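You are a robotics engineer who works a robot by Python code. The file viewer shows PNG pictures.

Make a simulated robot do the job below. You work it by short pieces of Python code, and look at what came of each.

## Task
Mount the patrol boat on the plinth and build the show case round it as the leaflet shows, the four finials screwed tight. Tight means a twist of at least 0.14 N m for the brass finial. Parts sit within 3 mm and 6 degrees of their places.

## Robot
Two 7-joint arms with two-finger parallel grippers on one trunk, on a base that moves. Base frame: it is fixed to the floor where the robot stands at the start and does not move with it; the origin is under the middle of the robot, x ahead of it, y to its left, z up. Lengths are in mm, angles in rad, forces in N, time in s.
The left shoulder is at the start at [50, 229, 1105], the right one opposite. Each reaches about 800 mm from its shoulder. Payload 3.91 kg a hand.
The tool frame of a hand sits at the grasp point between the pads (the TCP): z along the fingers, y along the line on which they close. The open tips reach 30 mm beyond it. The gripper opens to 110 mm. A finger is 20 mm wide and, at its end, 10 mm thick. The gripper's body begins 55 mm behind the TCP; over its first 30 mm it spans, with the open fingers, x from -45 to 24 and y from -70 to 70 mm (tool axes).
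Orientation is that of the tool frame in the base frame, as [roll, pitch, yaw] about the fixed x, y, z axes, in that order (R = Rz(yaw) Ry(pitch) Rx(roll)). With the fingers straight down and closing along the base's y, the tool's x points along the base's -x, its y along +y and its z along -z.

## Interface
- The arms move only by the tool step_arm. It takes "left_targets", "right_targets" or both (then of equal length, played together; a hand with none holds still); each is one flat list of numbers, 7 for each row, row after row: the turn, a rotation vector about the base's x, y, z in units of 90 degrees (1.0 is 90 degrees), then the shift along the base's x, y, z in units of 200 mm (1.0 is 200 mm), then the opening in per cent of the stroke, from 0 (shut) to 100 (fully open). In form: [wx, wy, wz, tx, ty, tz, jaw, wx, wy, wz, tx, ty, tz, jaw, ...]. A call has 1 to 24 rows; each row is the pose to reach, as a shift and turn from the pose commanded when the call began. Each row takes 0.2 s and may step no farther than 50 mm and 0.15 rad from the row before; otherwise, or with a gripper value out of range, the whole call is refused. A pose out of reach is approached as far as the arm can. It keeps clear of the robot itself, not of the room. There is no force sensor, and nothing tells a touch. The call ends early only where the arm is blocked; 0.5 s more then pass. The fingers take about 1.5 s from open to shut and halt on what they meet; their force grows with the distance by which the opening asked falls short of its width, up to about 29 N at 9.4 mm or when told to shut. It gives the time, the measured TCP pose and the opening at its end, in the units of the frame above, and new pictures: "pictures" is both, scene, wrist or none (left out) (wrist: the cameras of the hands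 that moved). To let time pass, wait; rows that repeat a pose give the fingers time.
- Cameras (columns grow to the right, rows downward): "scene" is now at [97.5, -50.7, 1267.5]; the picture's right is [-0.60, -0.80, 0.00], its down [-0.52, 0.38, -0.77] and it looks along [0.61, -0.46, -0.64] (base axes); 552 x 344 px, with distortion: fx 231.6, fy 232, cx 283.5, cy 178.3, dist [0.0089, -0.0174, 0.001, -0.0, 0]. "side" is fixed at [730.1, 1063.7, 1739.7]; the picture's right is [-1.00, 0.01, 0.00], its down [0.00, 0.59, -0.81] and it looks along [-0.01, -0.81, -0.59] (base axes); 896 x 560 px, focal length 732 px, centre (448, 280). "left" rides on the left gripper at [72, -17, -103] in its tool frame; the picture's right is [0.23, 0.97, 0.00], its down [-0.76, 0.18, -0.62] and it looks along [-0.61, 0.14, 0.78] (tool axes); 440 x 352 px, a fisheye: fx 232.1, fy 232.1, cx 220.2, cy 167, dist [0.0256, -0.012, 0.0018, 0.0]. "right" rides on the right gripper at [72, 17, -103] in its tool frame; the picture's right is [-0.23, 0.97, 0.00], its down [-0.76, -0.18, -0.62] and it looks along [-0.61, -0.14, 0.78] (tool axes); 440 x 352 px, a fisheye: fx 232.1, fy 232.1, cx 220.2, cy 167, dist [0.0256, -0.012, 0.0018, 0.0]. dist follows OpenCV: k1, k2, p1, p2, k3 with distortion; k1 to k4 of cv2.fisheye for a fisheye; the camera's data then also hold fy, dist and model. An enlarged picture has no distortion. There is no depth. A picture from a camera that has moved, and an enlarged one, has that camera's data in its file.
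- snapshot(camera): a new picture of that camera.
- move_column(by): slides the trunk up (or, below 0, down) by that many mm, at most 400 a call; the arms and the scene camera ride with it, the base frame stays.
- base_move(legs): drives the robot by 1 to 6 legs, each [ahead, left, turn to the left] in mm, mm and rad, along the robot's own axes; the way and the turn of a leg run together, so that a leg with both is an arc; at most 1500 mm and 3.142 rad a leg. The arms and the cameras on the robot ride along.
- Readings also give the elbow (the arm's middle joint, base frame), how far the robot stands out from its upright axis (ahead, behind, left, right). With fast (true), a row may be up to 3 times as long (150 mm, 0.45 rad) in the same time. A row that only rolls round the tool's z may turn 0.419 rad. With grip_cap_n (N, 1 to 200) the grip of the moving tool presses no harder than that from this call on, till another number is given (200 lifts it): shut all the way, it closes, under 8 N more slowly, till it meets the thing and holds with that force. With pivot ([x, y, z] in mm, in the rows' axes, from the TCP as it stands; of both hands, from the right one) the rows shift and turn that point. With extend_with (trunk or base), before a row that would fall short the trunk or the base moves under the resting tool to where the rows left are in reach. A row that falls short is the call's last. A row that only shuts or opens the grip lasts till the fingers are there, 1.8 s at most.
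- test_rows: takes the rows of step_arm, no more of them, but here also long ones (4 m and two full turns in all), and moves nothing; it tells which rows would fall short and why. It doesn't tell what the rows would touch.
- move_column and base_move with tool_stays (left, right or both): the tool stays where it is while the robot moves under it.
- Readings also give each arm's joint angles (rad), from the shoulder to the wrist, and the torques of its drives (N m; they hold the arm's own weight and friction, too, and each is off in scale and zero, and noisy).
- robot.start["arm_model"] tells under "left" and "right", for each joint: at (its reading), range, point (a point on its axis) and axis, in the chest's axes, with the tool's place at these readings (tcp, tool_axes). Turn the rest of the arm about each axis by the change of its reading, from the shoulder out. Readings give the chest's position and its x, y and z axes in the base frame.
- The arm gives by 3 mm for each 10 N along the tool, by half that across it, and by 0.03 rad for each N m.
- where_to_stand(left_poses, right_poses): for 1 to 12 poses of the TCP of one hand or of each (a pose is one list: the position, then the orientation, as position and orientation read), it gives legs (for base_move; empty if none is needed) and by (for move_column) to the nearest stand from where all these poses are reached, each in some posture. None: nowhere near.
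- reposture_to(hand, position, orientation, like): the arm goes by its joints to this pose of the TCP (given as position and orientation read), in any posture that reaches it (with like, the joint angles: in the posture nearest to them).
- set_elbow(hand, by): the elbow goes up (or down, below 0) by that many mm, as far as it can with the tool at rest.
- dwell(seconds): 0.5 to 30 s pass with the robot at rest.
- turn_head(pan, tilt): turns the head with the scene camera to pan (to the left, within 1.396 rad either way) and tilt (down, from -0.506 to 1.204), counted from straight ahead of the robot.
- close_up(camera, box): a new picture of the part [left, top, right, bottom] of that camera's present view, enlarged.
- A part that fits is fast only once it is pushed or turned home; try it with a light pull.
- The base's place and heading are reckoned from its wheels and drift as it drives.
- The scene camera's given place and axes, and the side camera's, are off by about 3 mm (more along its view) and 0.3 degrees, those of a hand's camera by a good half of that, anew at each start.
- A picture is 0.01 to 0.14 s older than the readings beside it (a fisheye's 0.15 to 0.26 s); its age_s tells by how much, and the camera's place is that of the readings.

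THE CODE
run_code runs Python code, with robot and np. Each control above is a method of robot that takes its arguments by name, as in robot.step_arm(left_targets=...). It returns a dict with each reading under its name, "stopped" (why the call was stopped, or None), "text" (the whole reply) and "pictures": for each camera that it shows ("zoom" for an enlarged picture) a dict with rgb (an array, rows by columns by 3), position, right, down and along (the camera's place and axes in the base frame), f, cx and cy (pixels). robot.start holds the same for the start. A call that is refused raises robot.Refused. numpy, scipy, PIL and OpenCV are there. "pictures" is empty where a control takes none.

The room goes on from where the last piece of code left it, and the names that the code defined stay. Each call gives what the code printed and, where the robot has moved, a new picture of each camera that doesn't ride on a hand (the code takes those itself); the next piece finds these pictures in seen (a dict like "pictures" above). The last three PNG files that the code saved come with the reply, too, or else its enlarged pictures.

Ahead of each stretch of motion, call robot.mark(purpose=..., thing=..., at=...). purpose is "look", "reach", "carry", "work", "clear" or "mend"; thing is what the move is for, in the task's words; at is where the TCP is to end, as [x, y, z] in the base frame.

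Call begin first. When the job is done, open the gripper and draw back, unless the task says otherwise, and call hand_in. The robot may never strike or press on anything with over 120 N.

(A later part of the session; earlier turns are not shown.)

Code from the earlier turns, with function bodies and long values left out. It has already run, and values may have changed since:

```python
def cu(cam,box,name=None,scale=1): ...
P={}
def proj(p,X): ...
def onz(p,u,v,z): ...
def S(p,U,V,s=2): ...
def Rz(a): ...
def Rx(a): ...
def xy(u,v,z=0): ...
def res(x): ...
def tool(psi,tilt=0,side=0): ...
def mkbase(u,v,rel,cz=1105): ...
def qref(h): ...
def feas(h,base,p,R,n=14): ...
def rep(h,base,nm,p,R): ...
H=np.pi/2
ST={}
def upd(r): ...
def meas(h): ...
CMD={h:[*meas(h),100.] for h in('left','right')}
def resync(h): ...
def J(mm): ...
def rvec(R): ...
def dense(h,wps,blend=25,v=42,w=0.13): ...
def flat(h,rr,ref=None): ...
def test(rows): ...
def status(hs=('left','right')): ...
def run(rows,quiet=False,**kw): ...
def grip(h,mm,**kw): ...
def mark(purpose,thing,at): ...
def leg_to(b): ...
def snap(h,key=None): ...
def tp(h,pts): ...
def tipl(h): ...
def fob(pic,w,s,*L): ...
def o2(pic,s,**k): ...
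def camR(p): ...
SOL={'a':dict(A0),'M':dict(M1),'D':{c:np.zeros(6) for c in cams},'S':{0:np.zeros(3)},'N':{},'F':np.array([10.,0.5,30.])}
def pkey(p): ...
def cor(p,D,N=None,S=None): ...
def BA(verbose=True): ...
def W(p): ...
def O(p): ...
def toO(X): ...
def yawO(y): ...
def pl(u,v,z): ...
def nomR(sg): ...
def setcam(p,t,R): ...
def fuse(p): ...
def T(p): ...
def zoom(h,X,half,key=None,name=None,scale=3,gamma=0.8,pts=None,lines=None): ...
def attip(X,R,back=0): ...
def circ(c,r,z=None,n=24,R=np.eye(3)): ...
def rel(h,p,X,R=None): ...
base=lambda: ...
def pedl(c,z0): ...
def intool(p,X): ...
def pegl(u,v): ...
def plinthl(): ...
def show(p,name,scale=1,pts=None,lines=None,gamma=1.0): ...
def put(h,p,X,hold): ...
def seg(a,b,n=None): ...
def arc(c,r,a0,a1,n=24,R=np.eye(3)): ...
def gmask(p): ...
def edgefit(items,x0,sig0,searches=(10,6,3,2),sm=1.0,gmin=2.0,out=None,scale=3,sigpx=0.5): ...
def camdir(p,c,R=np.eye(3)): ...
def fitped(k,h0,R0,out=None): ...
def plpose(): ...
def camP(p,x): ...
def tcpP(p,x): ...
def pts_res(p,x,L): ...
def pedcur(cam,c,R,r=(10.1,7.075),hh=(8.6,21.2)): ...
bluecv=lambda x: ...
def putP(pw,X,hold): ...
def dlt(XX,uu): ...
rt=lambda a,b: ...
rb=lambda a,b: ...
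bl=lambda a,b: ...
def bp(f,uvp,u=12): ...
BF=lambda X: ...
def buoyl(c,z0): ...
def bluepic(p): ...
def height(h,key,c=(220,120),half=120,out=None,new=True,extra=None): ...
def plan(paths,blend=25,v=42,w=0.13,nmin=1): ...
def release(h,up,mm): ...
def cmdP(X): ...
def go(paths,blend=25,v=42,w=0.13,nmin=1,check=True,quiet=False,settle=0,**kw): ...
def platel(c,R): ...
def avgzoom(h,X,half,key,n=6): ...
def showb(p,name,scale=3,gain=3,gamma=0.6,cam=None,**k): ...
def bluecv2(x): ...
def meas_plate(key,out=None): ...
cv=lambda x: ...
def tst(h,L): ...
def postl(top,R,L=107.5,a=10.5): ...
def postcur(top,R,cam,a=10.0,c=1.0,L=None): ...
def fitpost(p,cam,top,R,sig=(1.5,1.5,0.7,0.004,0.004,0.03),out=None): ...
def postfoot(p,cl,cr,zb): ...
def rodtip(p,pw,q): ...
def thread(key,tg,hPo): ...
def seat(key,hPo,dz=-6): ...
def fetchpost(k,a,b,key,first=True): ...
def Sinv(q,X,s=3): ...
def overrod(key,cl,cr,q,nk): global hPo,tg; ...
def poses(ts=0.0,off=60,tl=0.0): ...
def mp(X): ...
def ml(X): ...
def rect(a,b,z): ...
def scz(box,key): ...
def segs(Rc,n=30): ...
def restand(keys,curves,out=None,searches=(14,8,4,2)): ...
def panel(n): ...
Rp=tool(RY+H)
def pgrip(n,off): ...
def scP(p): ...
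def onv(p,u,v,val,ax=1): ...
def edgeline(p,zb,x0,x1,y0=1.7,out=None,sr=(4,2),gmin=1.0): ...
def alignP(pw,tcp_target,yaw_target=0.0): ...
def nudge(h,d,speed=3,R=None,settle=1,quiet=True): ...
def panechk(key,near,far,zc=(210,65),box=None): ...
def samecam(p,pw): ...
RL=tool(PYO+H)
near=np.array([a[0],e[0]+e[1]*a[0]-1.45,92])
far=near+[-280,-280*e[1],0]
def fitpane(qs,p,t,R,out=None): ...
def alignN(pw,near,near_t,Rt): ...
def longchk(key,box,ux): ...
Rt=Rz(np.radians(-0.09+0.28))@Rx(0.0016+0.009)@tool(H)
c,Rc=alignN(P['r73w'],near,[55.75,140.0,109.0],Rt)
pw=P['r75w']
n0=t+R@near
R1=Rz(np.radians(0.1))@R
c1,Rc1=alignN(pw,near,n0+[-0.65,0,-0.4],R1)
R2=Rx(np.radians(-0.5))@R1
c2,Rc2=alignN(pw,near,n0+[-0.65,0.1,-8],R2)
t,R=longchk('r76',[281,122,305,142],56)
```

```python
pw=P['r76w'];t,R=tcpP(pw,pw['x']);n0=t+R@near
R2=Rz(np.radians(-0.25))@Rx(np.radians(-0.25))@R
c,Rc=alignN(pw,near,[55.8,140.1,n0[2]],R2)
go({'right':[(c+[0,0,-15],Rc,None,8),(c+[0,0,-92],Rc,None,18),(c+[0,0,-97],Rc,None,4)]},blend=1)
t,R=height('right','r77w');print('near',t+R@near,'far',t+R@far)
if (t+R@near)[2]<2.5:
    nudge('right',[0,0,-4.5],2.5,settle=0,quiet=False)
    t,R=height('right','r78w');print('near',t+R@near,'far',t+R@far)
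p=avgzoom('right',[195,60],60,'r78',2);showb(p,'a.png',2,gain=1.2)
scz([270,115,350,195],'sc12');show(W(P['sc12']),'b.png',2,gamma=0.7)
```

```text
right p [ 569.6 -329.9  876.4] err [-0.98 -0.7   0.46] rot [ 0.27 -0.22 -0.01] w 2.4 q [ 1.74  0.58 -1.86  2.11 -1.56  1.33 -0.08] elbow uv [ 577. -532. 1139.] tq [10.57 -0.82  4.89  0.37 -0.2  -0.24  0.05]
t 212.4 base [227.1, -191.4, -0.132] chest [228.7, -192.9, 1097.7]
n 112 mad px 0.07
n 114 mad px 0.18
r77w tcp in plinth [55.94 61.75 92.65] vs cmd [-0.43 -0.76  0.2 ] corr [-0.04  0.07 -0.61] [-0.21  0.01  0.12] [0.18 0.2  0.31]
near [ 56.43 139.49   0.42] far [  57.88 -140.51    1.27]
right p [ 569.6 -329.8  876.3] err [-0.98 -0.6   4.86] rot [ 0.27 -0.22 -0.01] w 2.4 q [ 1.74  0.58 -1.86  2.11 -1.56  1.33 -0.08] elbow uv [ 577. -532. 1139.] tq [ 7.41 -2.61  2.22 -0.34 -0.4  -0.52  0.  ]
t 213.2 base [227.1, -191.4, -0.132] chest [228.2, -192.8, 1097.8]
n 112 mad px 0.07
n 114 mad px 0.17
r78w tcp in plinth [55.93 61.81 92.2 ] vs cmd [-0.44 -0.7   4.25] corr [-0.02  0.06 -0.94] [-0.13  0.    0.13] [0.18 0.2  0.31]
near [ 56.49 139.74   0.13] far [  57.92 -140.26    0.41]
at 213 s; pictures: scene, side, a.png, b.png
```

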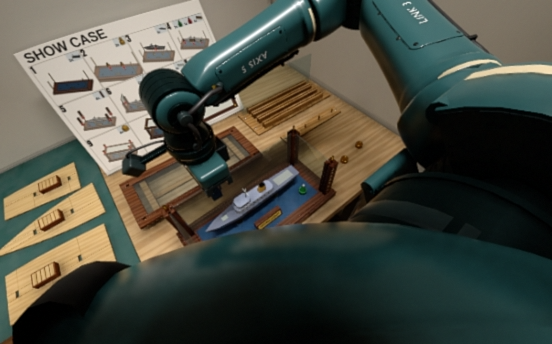

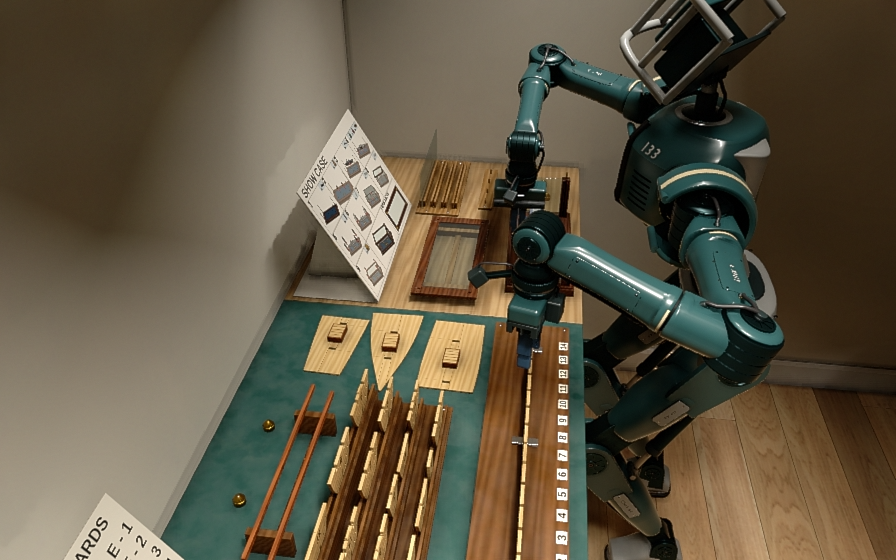

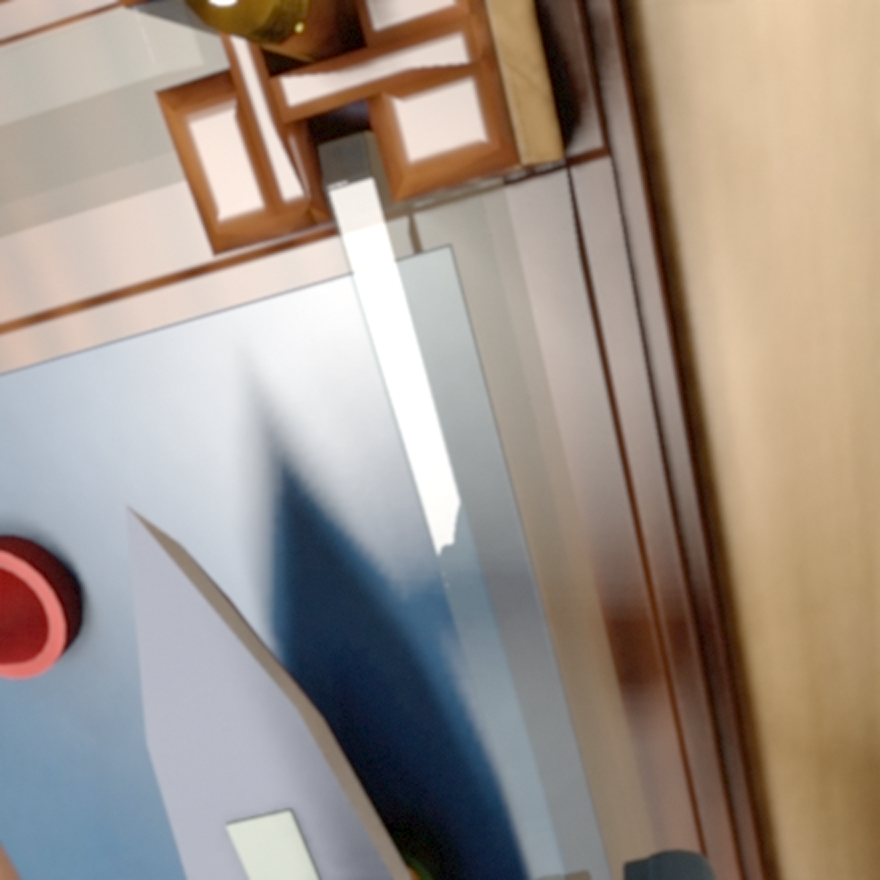

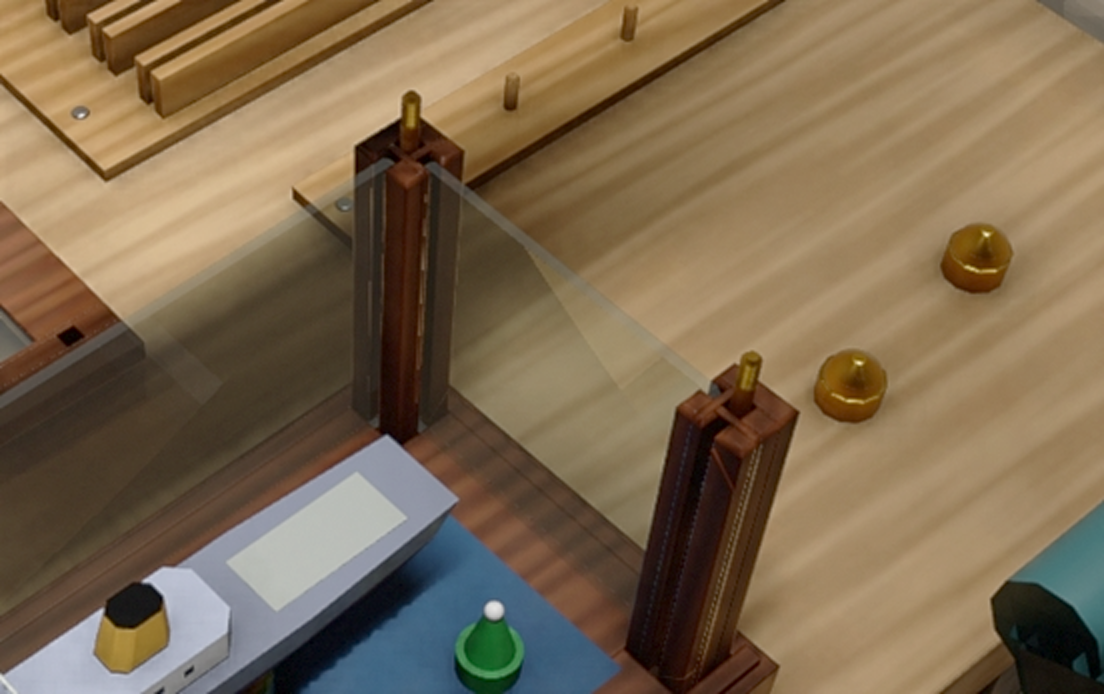

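```python
mark('clear','long pane',CMD['right'][0]+[0,0,70]);release('right',4,13)
c=CMD['right'][0];g=xy(870.6,-537.5,859)
mark('reach','long pane',g)
go({'right':[(c+[0,0,78],None,J(14)),(g+xy(-50,45,92),Rp,J(15)),(g+[0,0,70],Rp,J(15)),(g+[0,0,50],Rp,J(15))]},blend=25,settle=1)
p=avgzoom('right',[220,100],100,'r79',3);showb(p,'a.png',3,gain=1.0,gamma=0.8,cam=T(p),lines=[[[78,0,40],[-70,0,40]],[[78,0,40],[78,0,142]]])
```

```text
right p [ 782.2 -660.6  907.5] err [-1.6  -2.95 -1.5 ] rot [ 0.11 -0.05 -0.16] w 14.6 q [ 1.65  0.65 -1.79  0.75 -1.4   1.5  -1.47] elbow uv [ 571. -552. 1119.] tq [16.97 -1.01  4.01 -0.37  0.04 -0.11  0.12]
t 217.5 base [227.1, -191.4, -0.132] chest [229.8, -192.8, 1099.8]
at 218 s; pictures: scene, side, a.png
```

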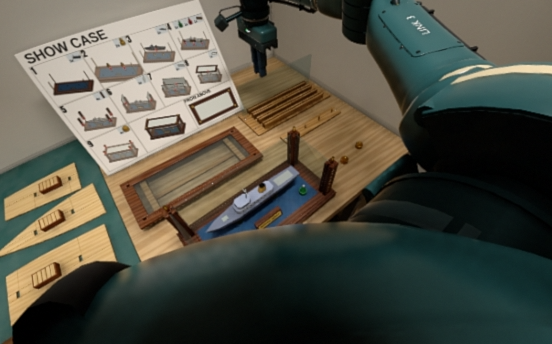

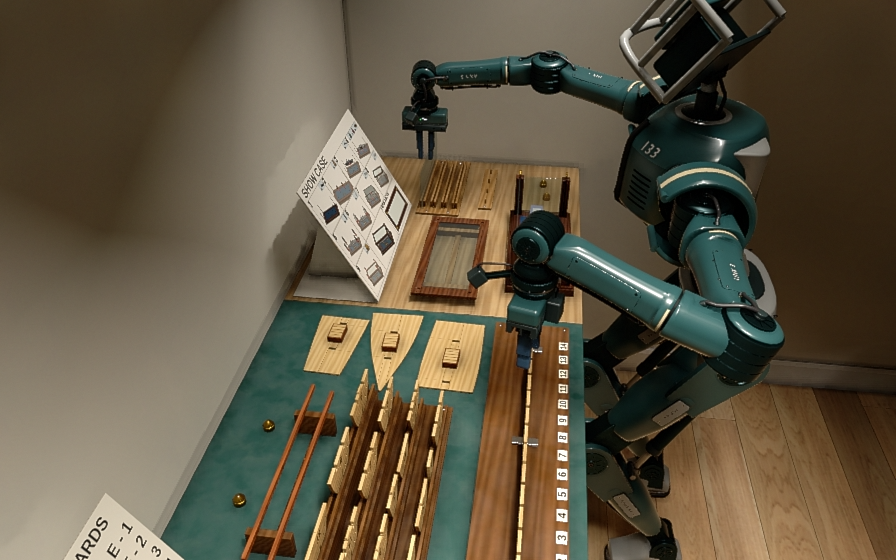

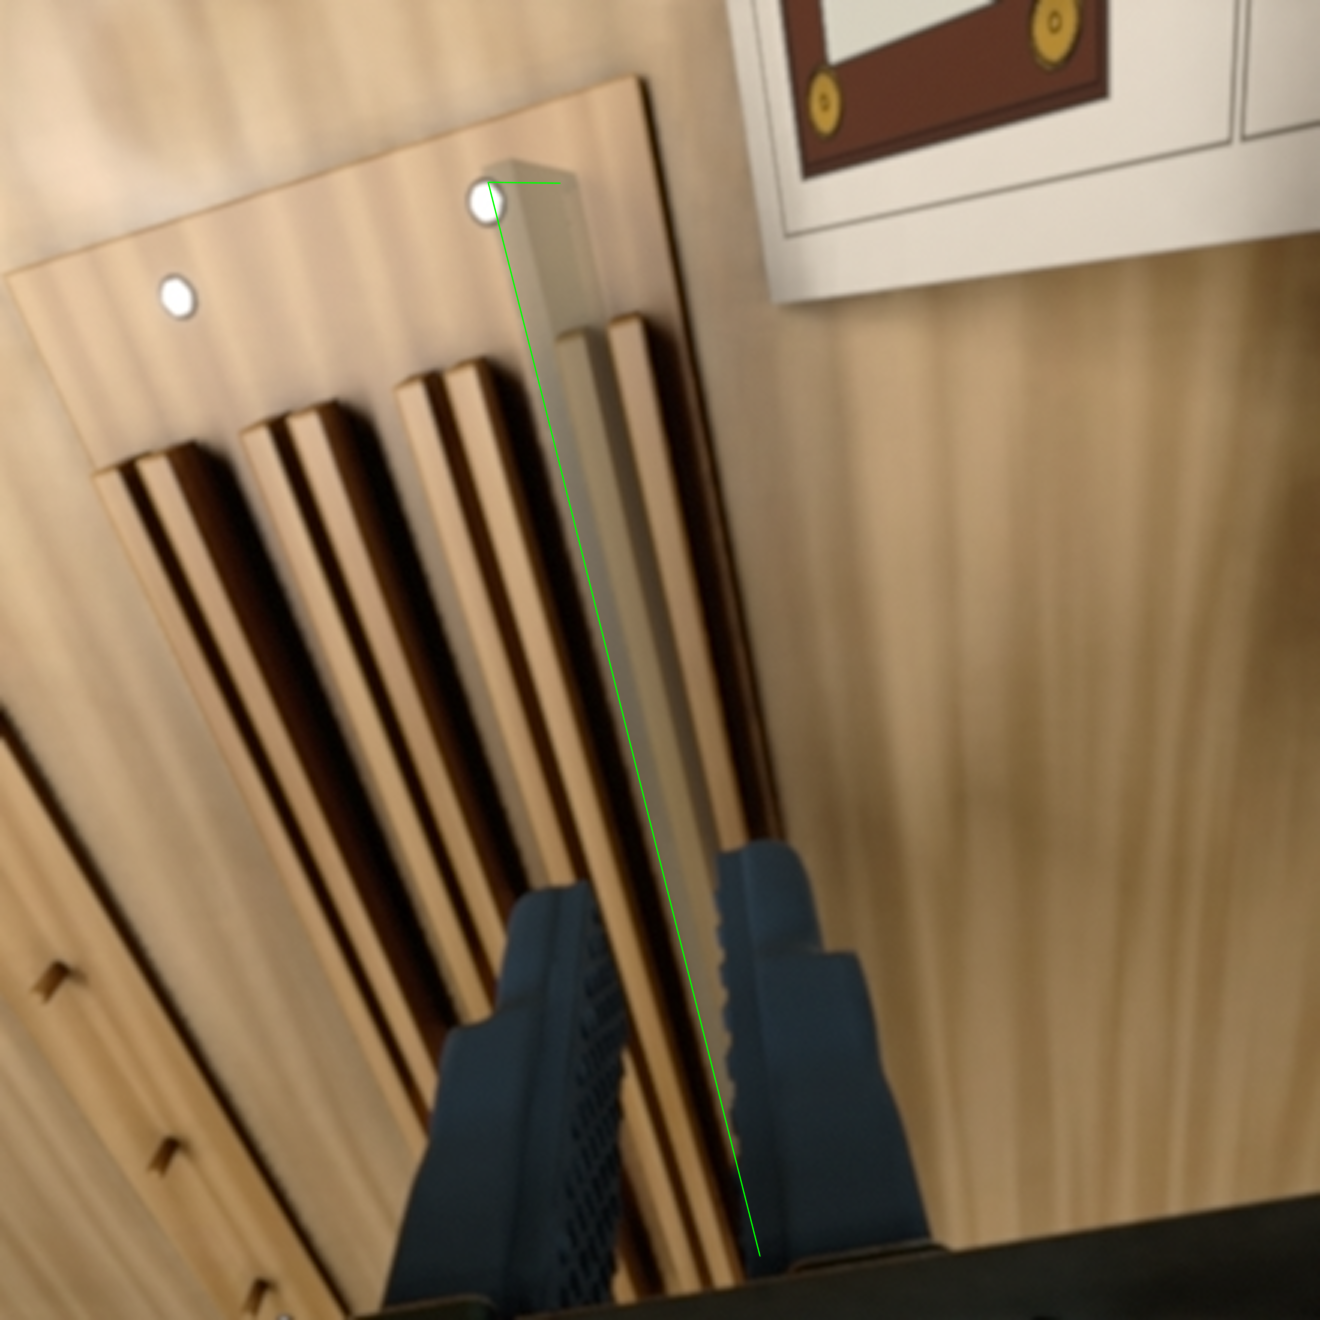

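```python
g=g+xy(1.1,0.7,0)
go({'right':[(g,None,J(11),20)]},quiet=True);grip('right',0)
assert 0.5<ST['right_width']<5
zb=ST['right_position'][2]-766;print(zb)
mark('carry','long pane',cmdP([-56,62,92]))
tq=cmdP([-56,62,131+92])+xy(60,0,0)
go({'right':[(g+[0,0,34],None,None,14),(g+xy(-50,15,105),None,None),(g+xy(-130,100,156),RL,None),(tq+xy(0,0,4),RL,None),(tq,RL,None)]},blend=30,v=38)
r=upd(robot.base_move(legs=[[-60,0.8,0]]));print(r['stopped']);STAND=3;SOL['S'][3]=SOL['S'][2].copy()
resync('left');resync('right');status()
p=avgzoom('right',[205,75],75,'r80',3);showb(p,'a.png',3,gain=1.2)
p=avgzoom('right',[195,28],28,'r80b',6);showb(p,'b.png',3,gain=1.0,gamma=0.8)
height('right','r80w',out='c.png')
```

```text
right p [ 784.8 -658.7  858.6] err [-0.19 -1.58 -0.4 ] rot [ 0.11 -0.05 -0.16] w 2.6 q [ 1.56  0.62 -1.79  0.71 -1.4   1.42 -1.49] elbow uv [ 574. -546. 1094.] tq [16.91 -1.23  4.04 -0.67  0.12 -0.06  0.1 ]
t 219.3 base [227.1, -191.4, -0.132] chest [229.8, -192.9, 1099.8]
92.60000000000002
right p [ 519.  -327.2 1004.8] err [ 0.79 -1.26 -1.69] rot [ 0.07  0.14 -0.17] w 2.6 q [ 2.01  0.63 -1.65  2.24 -1.18  1.5  -0.01] elbow uv [ 546. -549. 1209.] tq [10.28 -1.57  5.08 -1.89  0.02 -0.03  0.14]
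t 223.3 base [227.1, -191.4, -0.132] chest [229.9, -193.0, 1099.5]
None
left p [546.3 218.1 998.7] err [0. 0. 0.] rot [0. 0. 0.] w 39.4 q [ 1.59  1.65 -1.29  2.02 -1.44  1.84  0.13] elbow uv [ 233.  381. 1104.] tq [ 4.56  0.28  5.85  0.12  0.02  0.1  -0.01]
right p [ 461.2 -319.3 1004.7] err [0. 0. 0.] rot [0. 0. 0.] w 2.6 q [ 2.01  0.63 -1.65  2.24 -1.18  1.5  -0.01] elbow uv [ 487. -546. 1210.] tq [10.93 -1.2   5.25 -1.82 -0.01  0.    0.14]
t 224.5 base [171.6, -180.9, -0.126] chest [170.7, -183.3, 1099.8]
n 179 mad px 0.13
n 174 mad px 0.17
r80w tcp in plinth [-53.85  61.49 219.81] vs cmd [-0.42  1.24 -1.4 ] corr [ 0.33  0.81 -1.76] [-0.15  0.12 -0.09] [0.44 0.35 0.32]
at 224 s; pictures: scene, side, a.png, b.png, c.png
```

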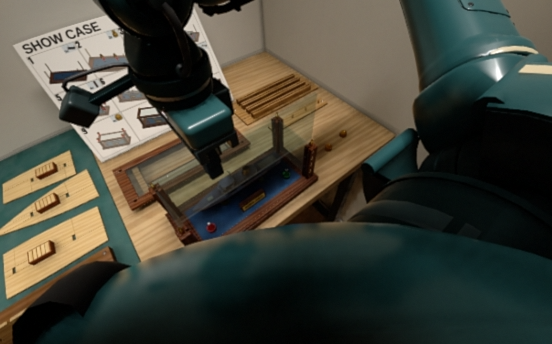

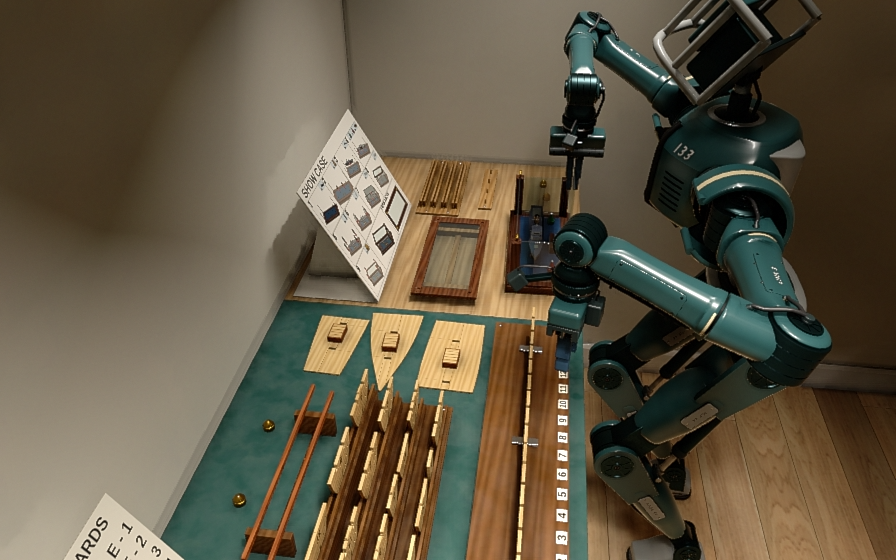

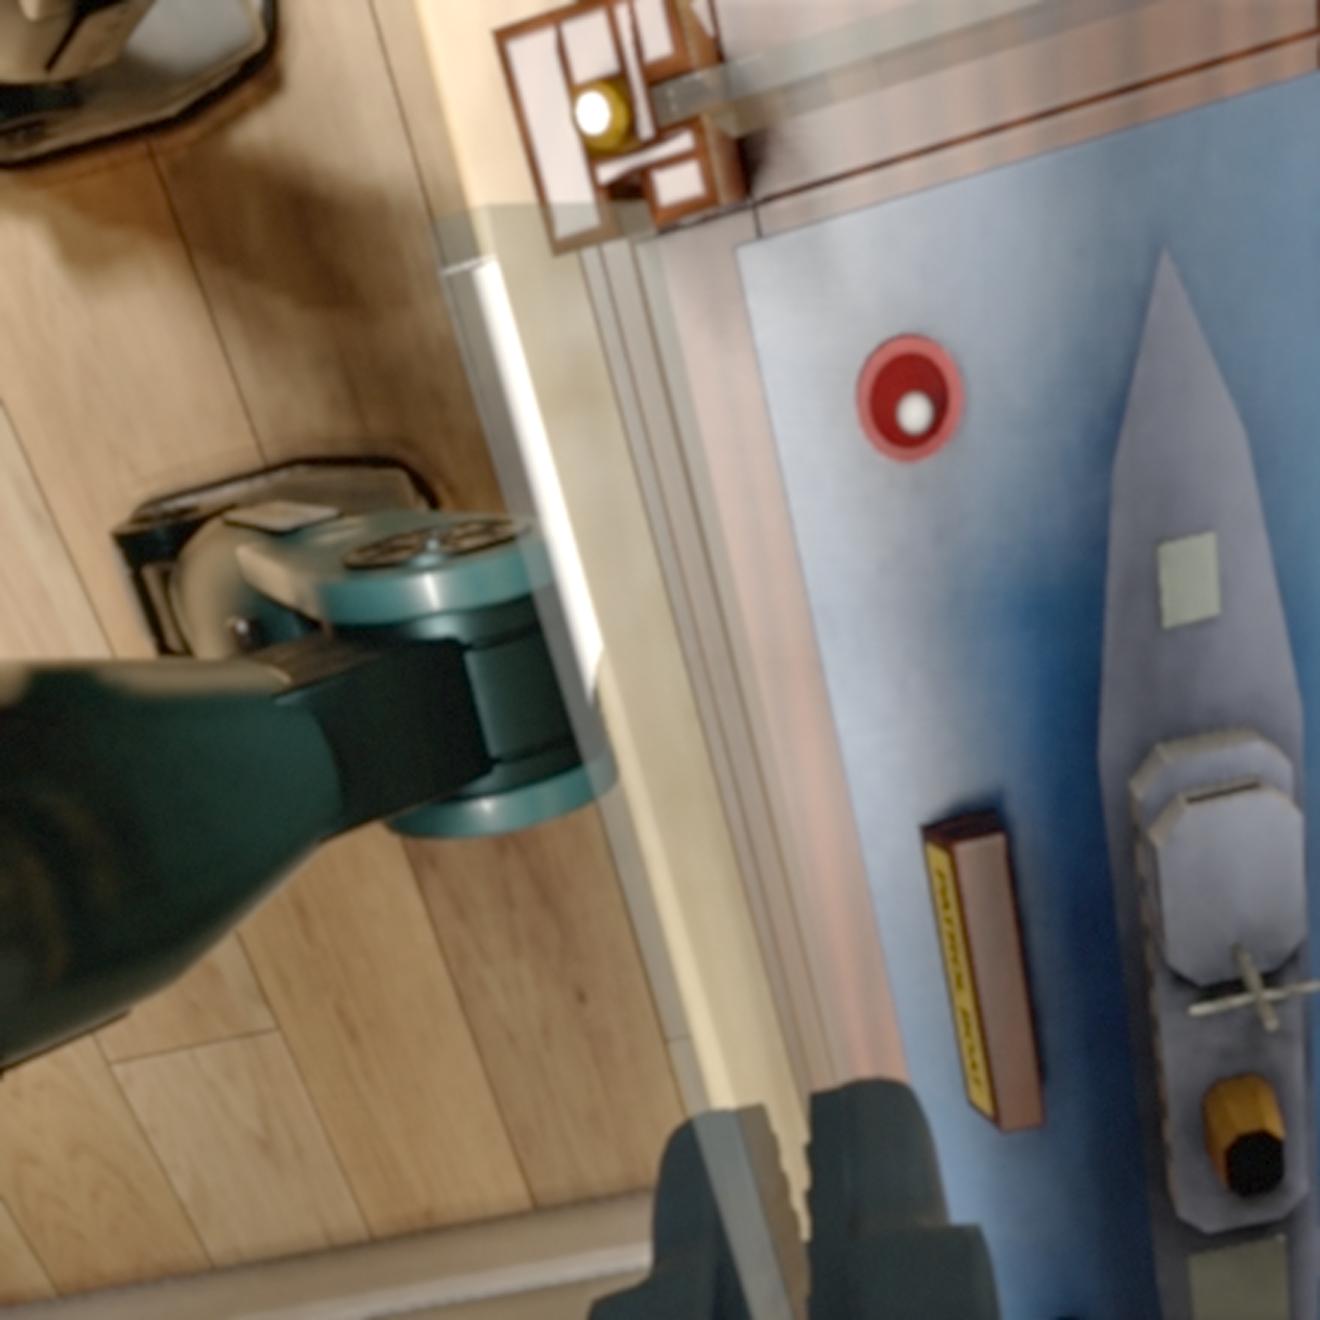

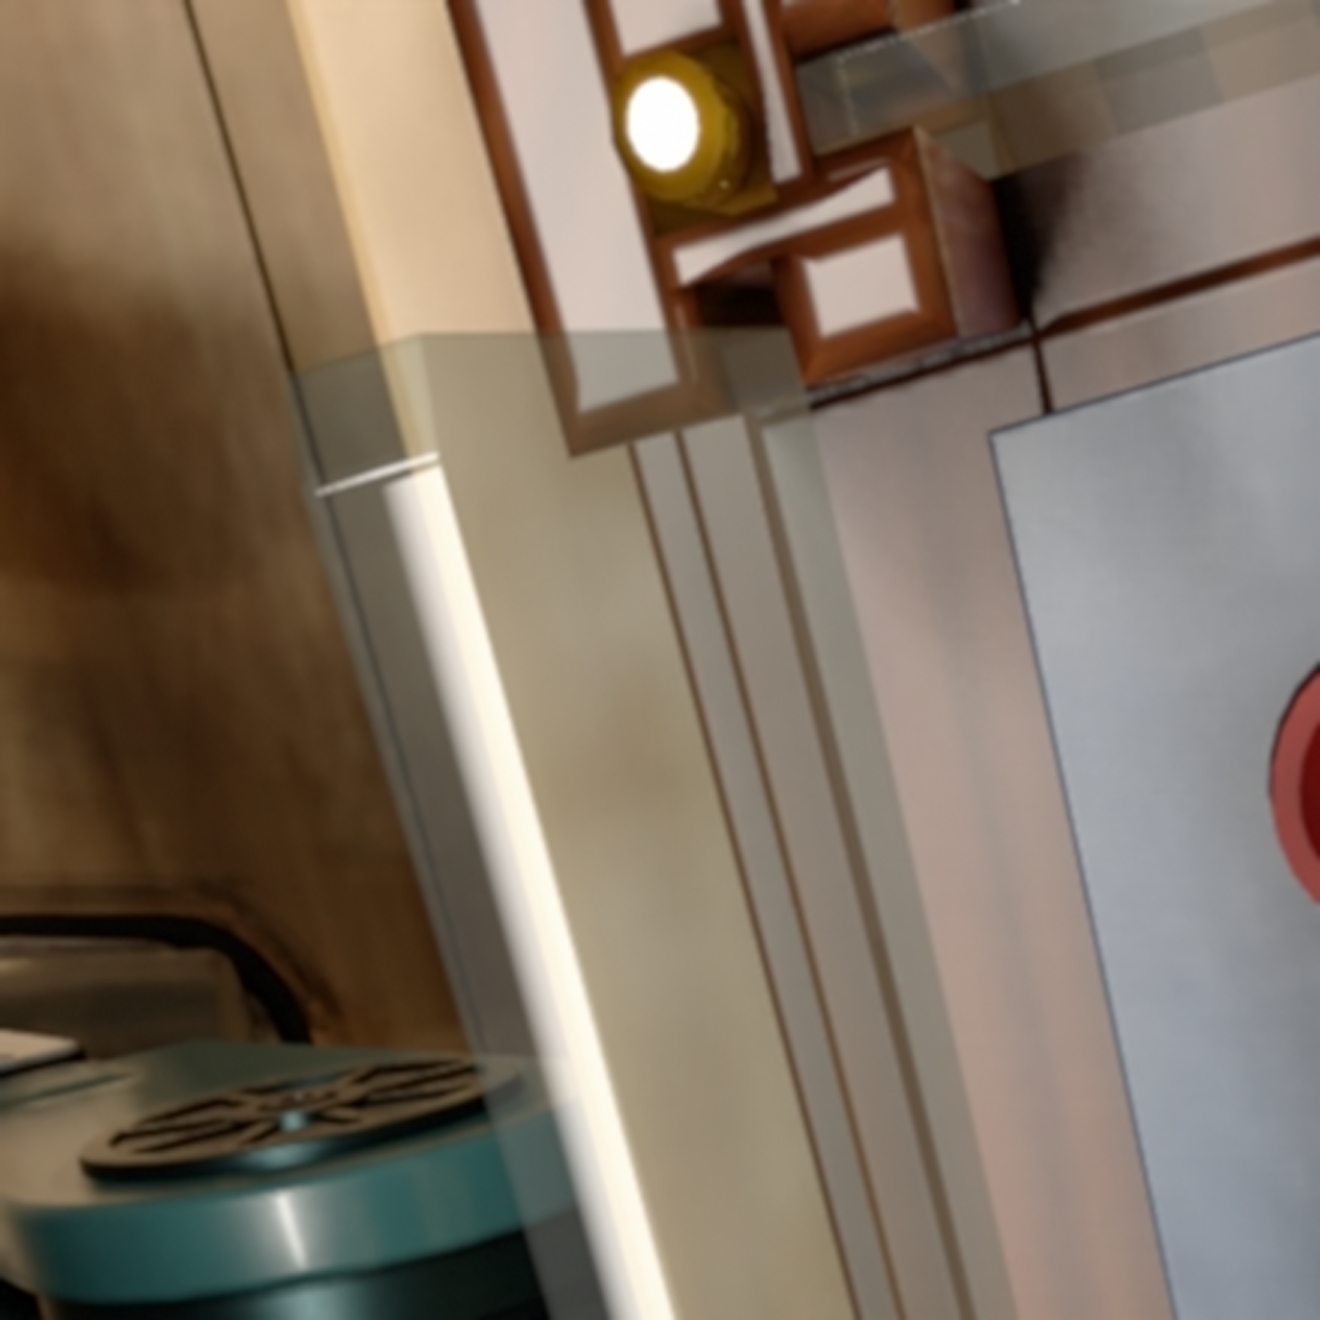

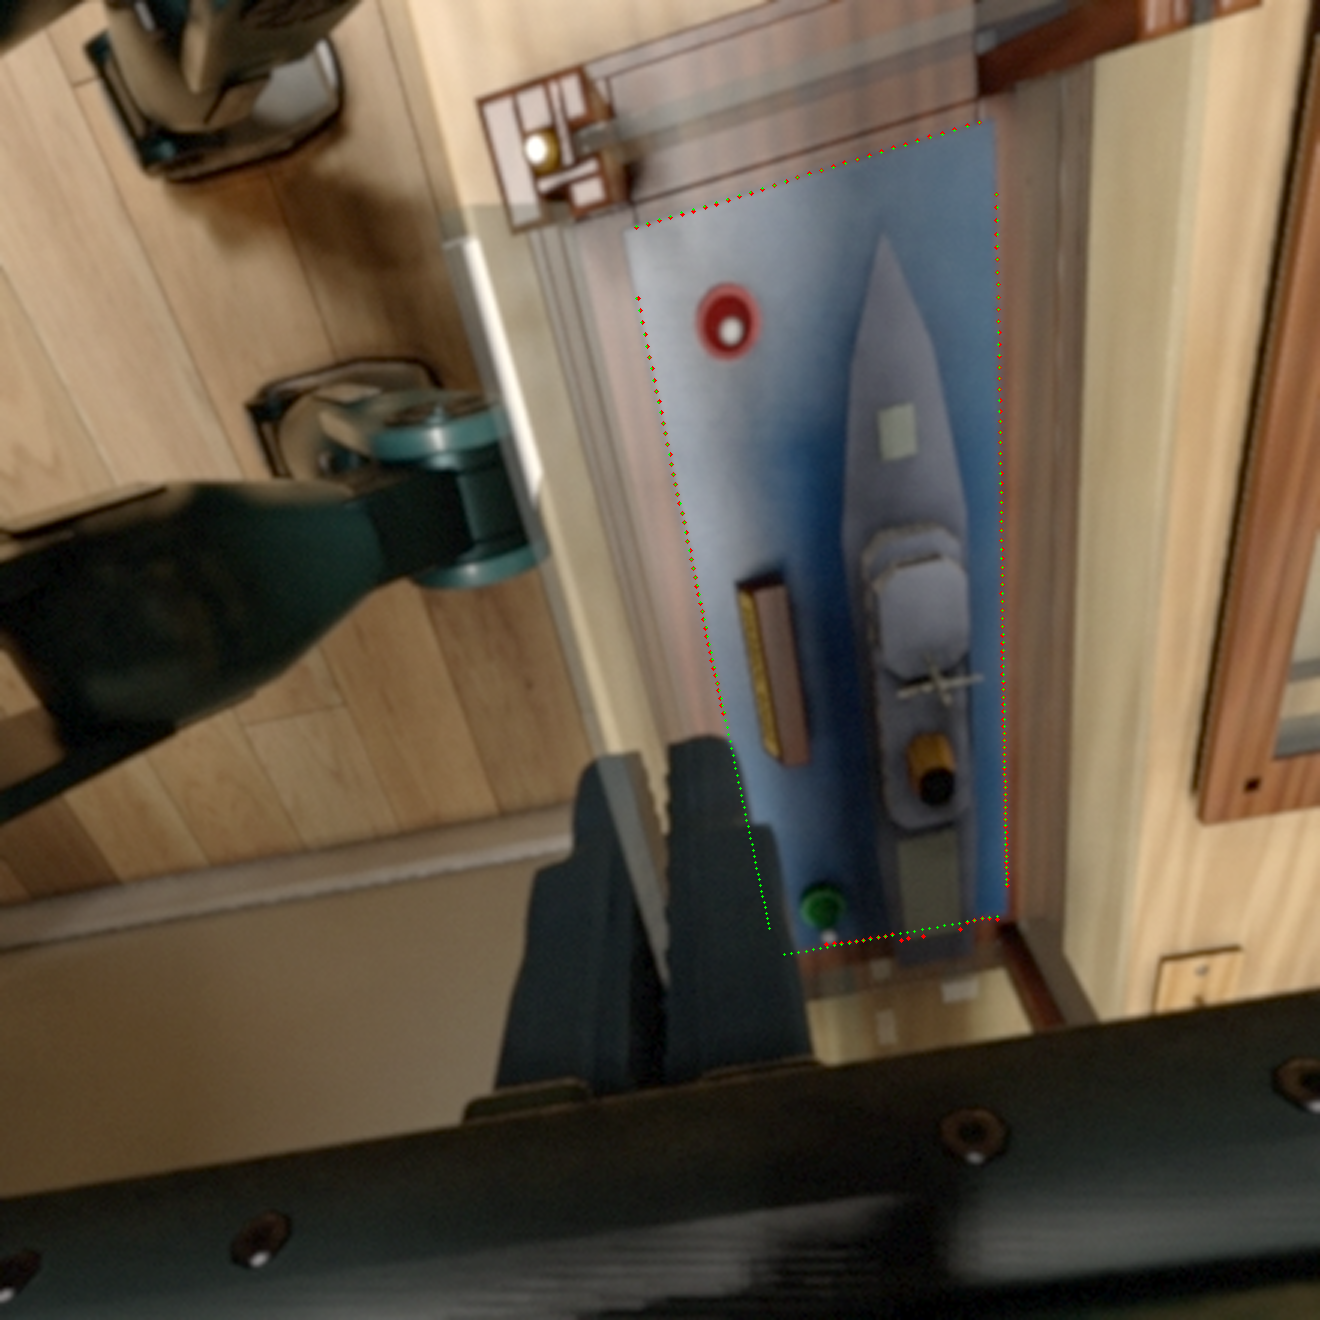

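```python
q=samecam(P['r80b'],P['r80w']);G=np.array([onz(*S(q,U,V,3),102.5) for U,V in ((772,262),(803,385),(570,457),(957,338),(915,127))]);print(G)
print('rod',onz(*S(q,662,124,3),120.3))
qt=T(P['r80b']);a=onz(*S(qt,786,328,3),89.5);print(a)
e=edgeline(P['r80'],92.5,-20,70,y0=1.5,sr=(2,1.5),out='c.png')
near=np.array([a[0],e[0]+e[1]*a[0]-1.45,92.5]);far=near+[-280,-280*e[1],0]
t,R=tcpP(P['r80w'],P['r80w']['x']);print(np.degrees(rvec(R@tool(H).T)),t+R@near,t+R@far)
s=robot.snapshot(camera='scene')['pictures']['scene'];cF=proj(s,cmdP([-56,-143,108]))[0];print(cF)
boxF=[cF[0]-12,cF[1]-10,cF[0]+12,cF[1]+10]
scz([cF[0]-20,cF[1]-22,cF[0]+20,cF[1]+18],'sc13');qs=scP(P['sc13'])
L=[np.array([t+R@(far+[40,s,0]),t+R@(far+[0,s,0]),t+R@(far+[0,s,-40])]) for s in(1.45,-1.45)]+[rect(10,10,102.5)+[-56,-146,0],circ([-56,-146,120.3],1.5)]
show(qs,'a.png',3,gamma=0.7,lines=L)
```

```text
[[-54.   141.   102.5 ]
 [-53.91 136.2  102.5 ]
 [-65.85 136.18 102.5 ]
 [-46.15 136.19 102.5 ]
 [-46.02 144.16 102.5 ]]
rod [-55.88 146.12 120.3 ]
[76.93  1.57 89.5 ]
n 38 mad px 0.24
edge y0 1.59 slope -0.16 deg [0.08 0.  ]
[-0.17  0.13 -0.41] [-53.59 138.14 127.08] [ -54.82 -141.86  127.92]
[309.79 146.2 ]
at 224 s; pictures: c.png, a.png
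```

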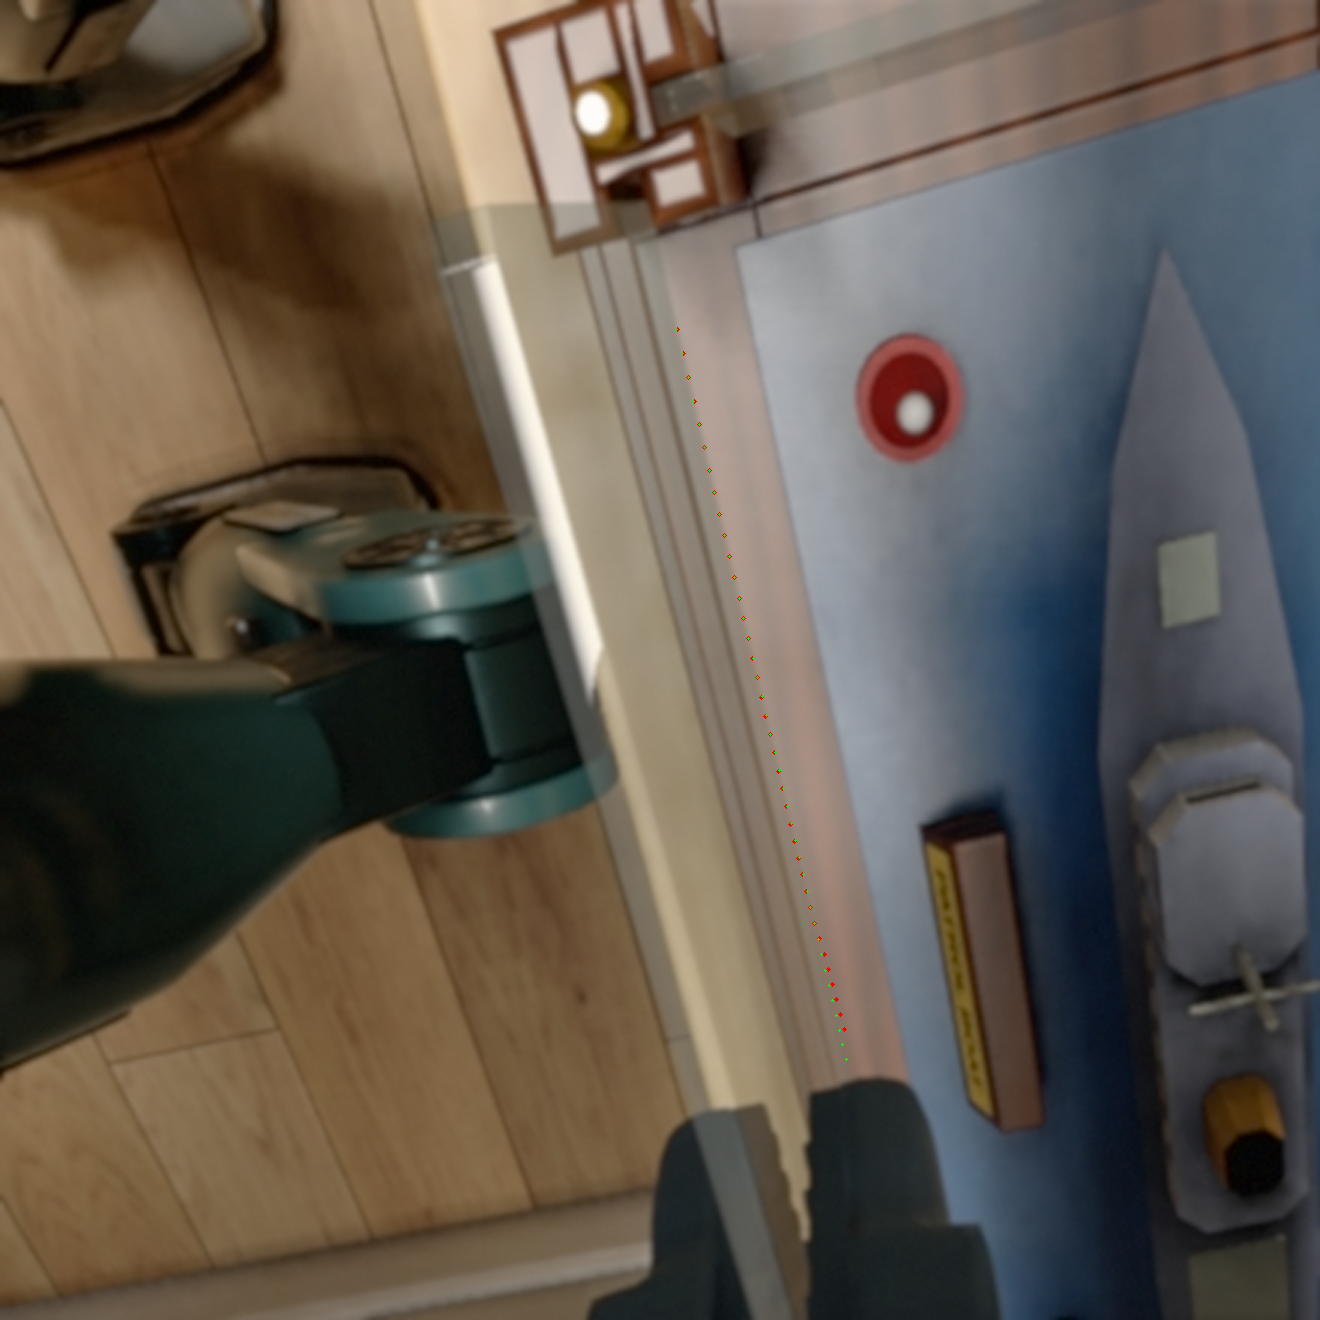

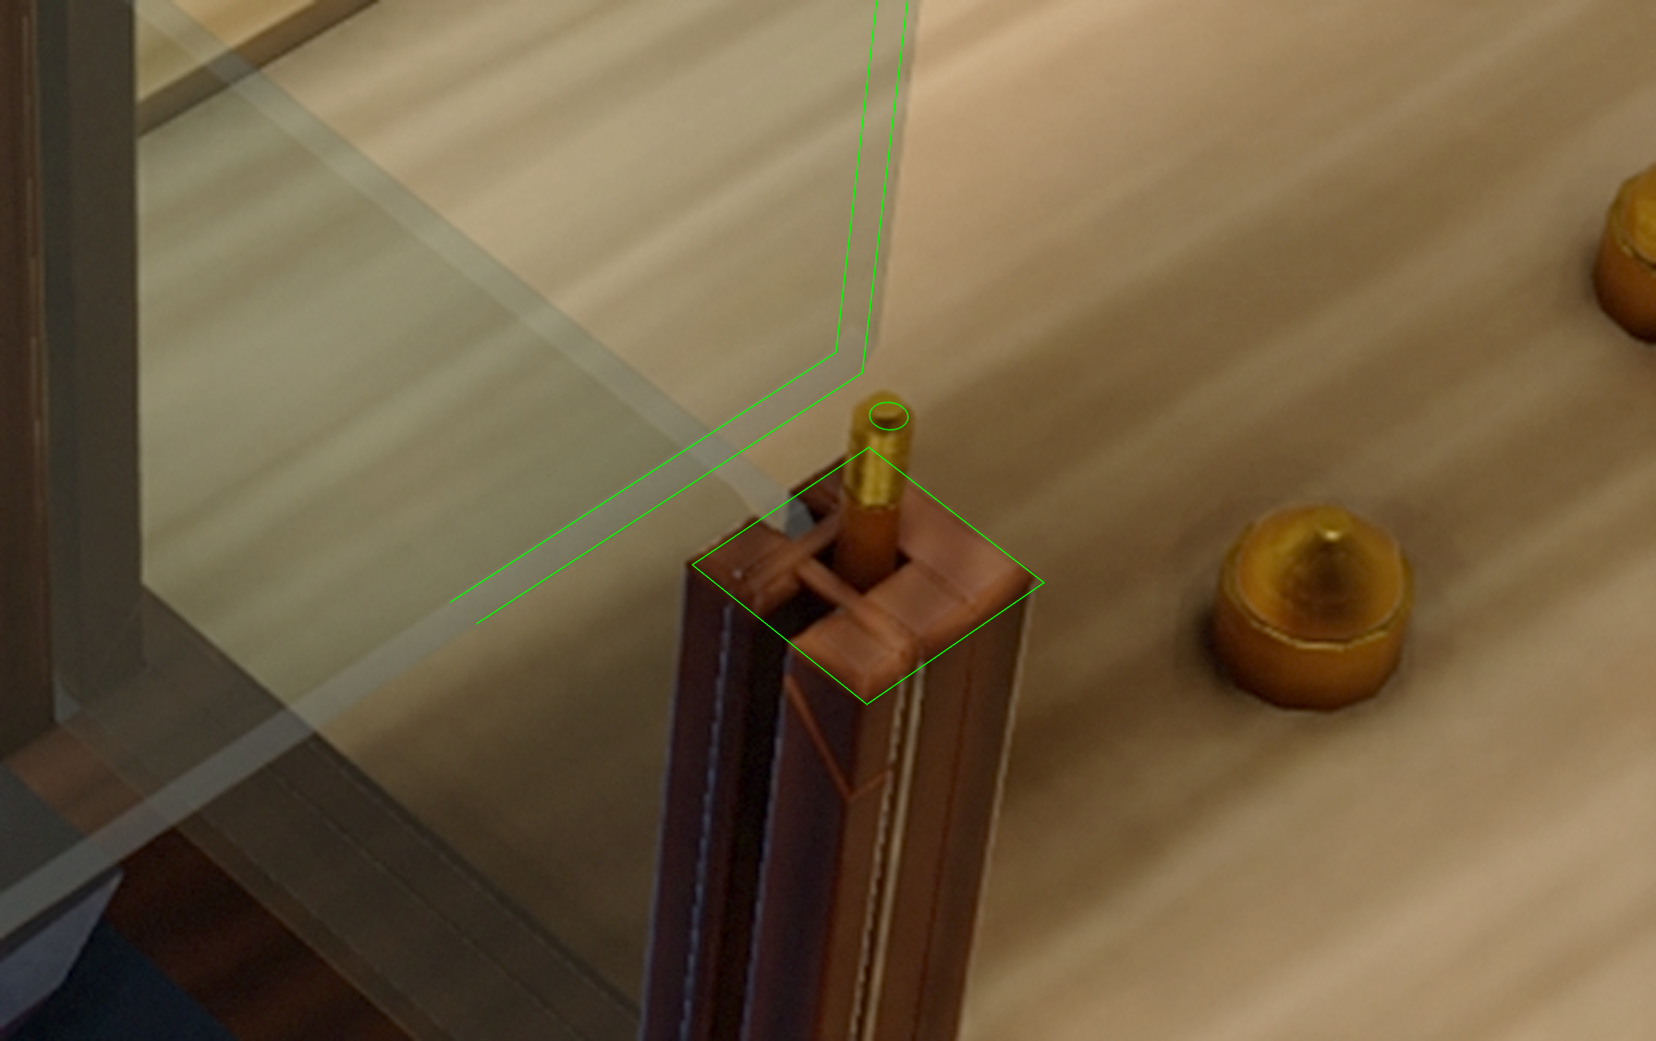

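```python
Rt=Rz(np.radians(-0.41+0.27))@Rx(0.009)@tool(H)
c,Rc=alignN(P['r80w'],near,[-55.95,140.2,108.5],Rt);print(c-CMD['right'][0])
mark('carry','long pane',cmdP([-56,62,92]))
go({'right':[(c+[0,0,13],Rc,None,6),(c,Rc,None,7)]},blend=2,settle=1)
t,R=longchk('r81',boxF,-56)
```

```text
[ -2.1    1.19 -19.51]
right p [ 459.1 -318.6  984.4] err [-0.   -0.49 -0.79] rot [ 0.09  0.25 -0.32] w 2.6 q [ 1.97  0.64 -1.68  2.27 -1.24  1.46  0.01] elbow uv [ 496. -550. 1200.] tq [10.35 -1.51  5.02 -1.63 -0.01 -0.08  0.12]
t 225.8 base [171.2, -180.8, -0.126] chest [170.7, -183.2, 1099.8]
n 174 mad px 0.13
n 165 mad px 0.17
r81w tcp in plinth [-56.46  62.69 200.59] vs cmd [-0.82  1.49 -1.11] corr [-1.2   1.2  -0.68] [-0.11  0.11 -0.11] [0.4  0.32 0.31]
[ 0.61  0.19 -0.44] near [-56.25 140.6  108.92] far [ -57.62 -139.38  105.93]
at 226 s; pictures: scene, side, c.png, b.png
```

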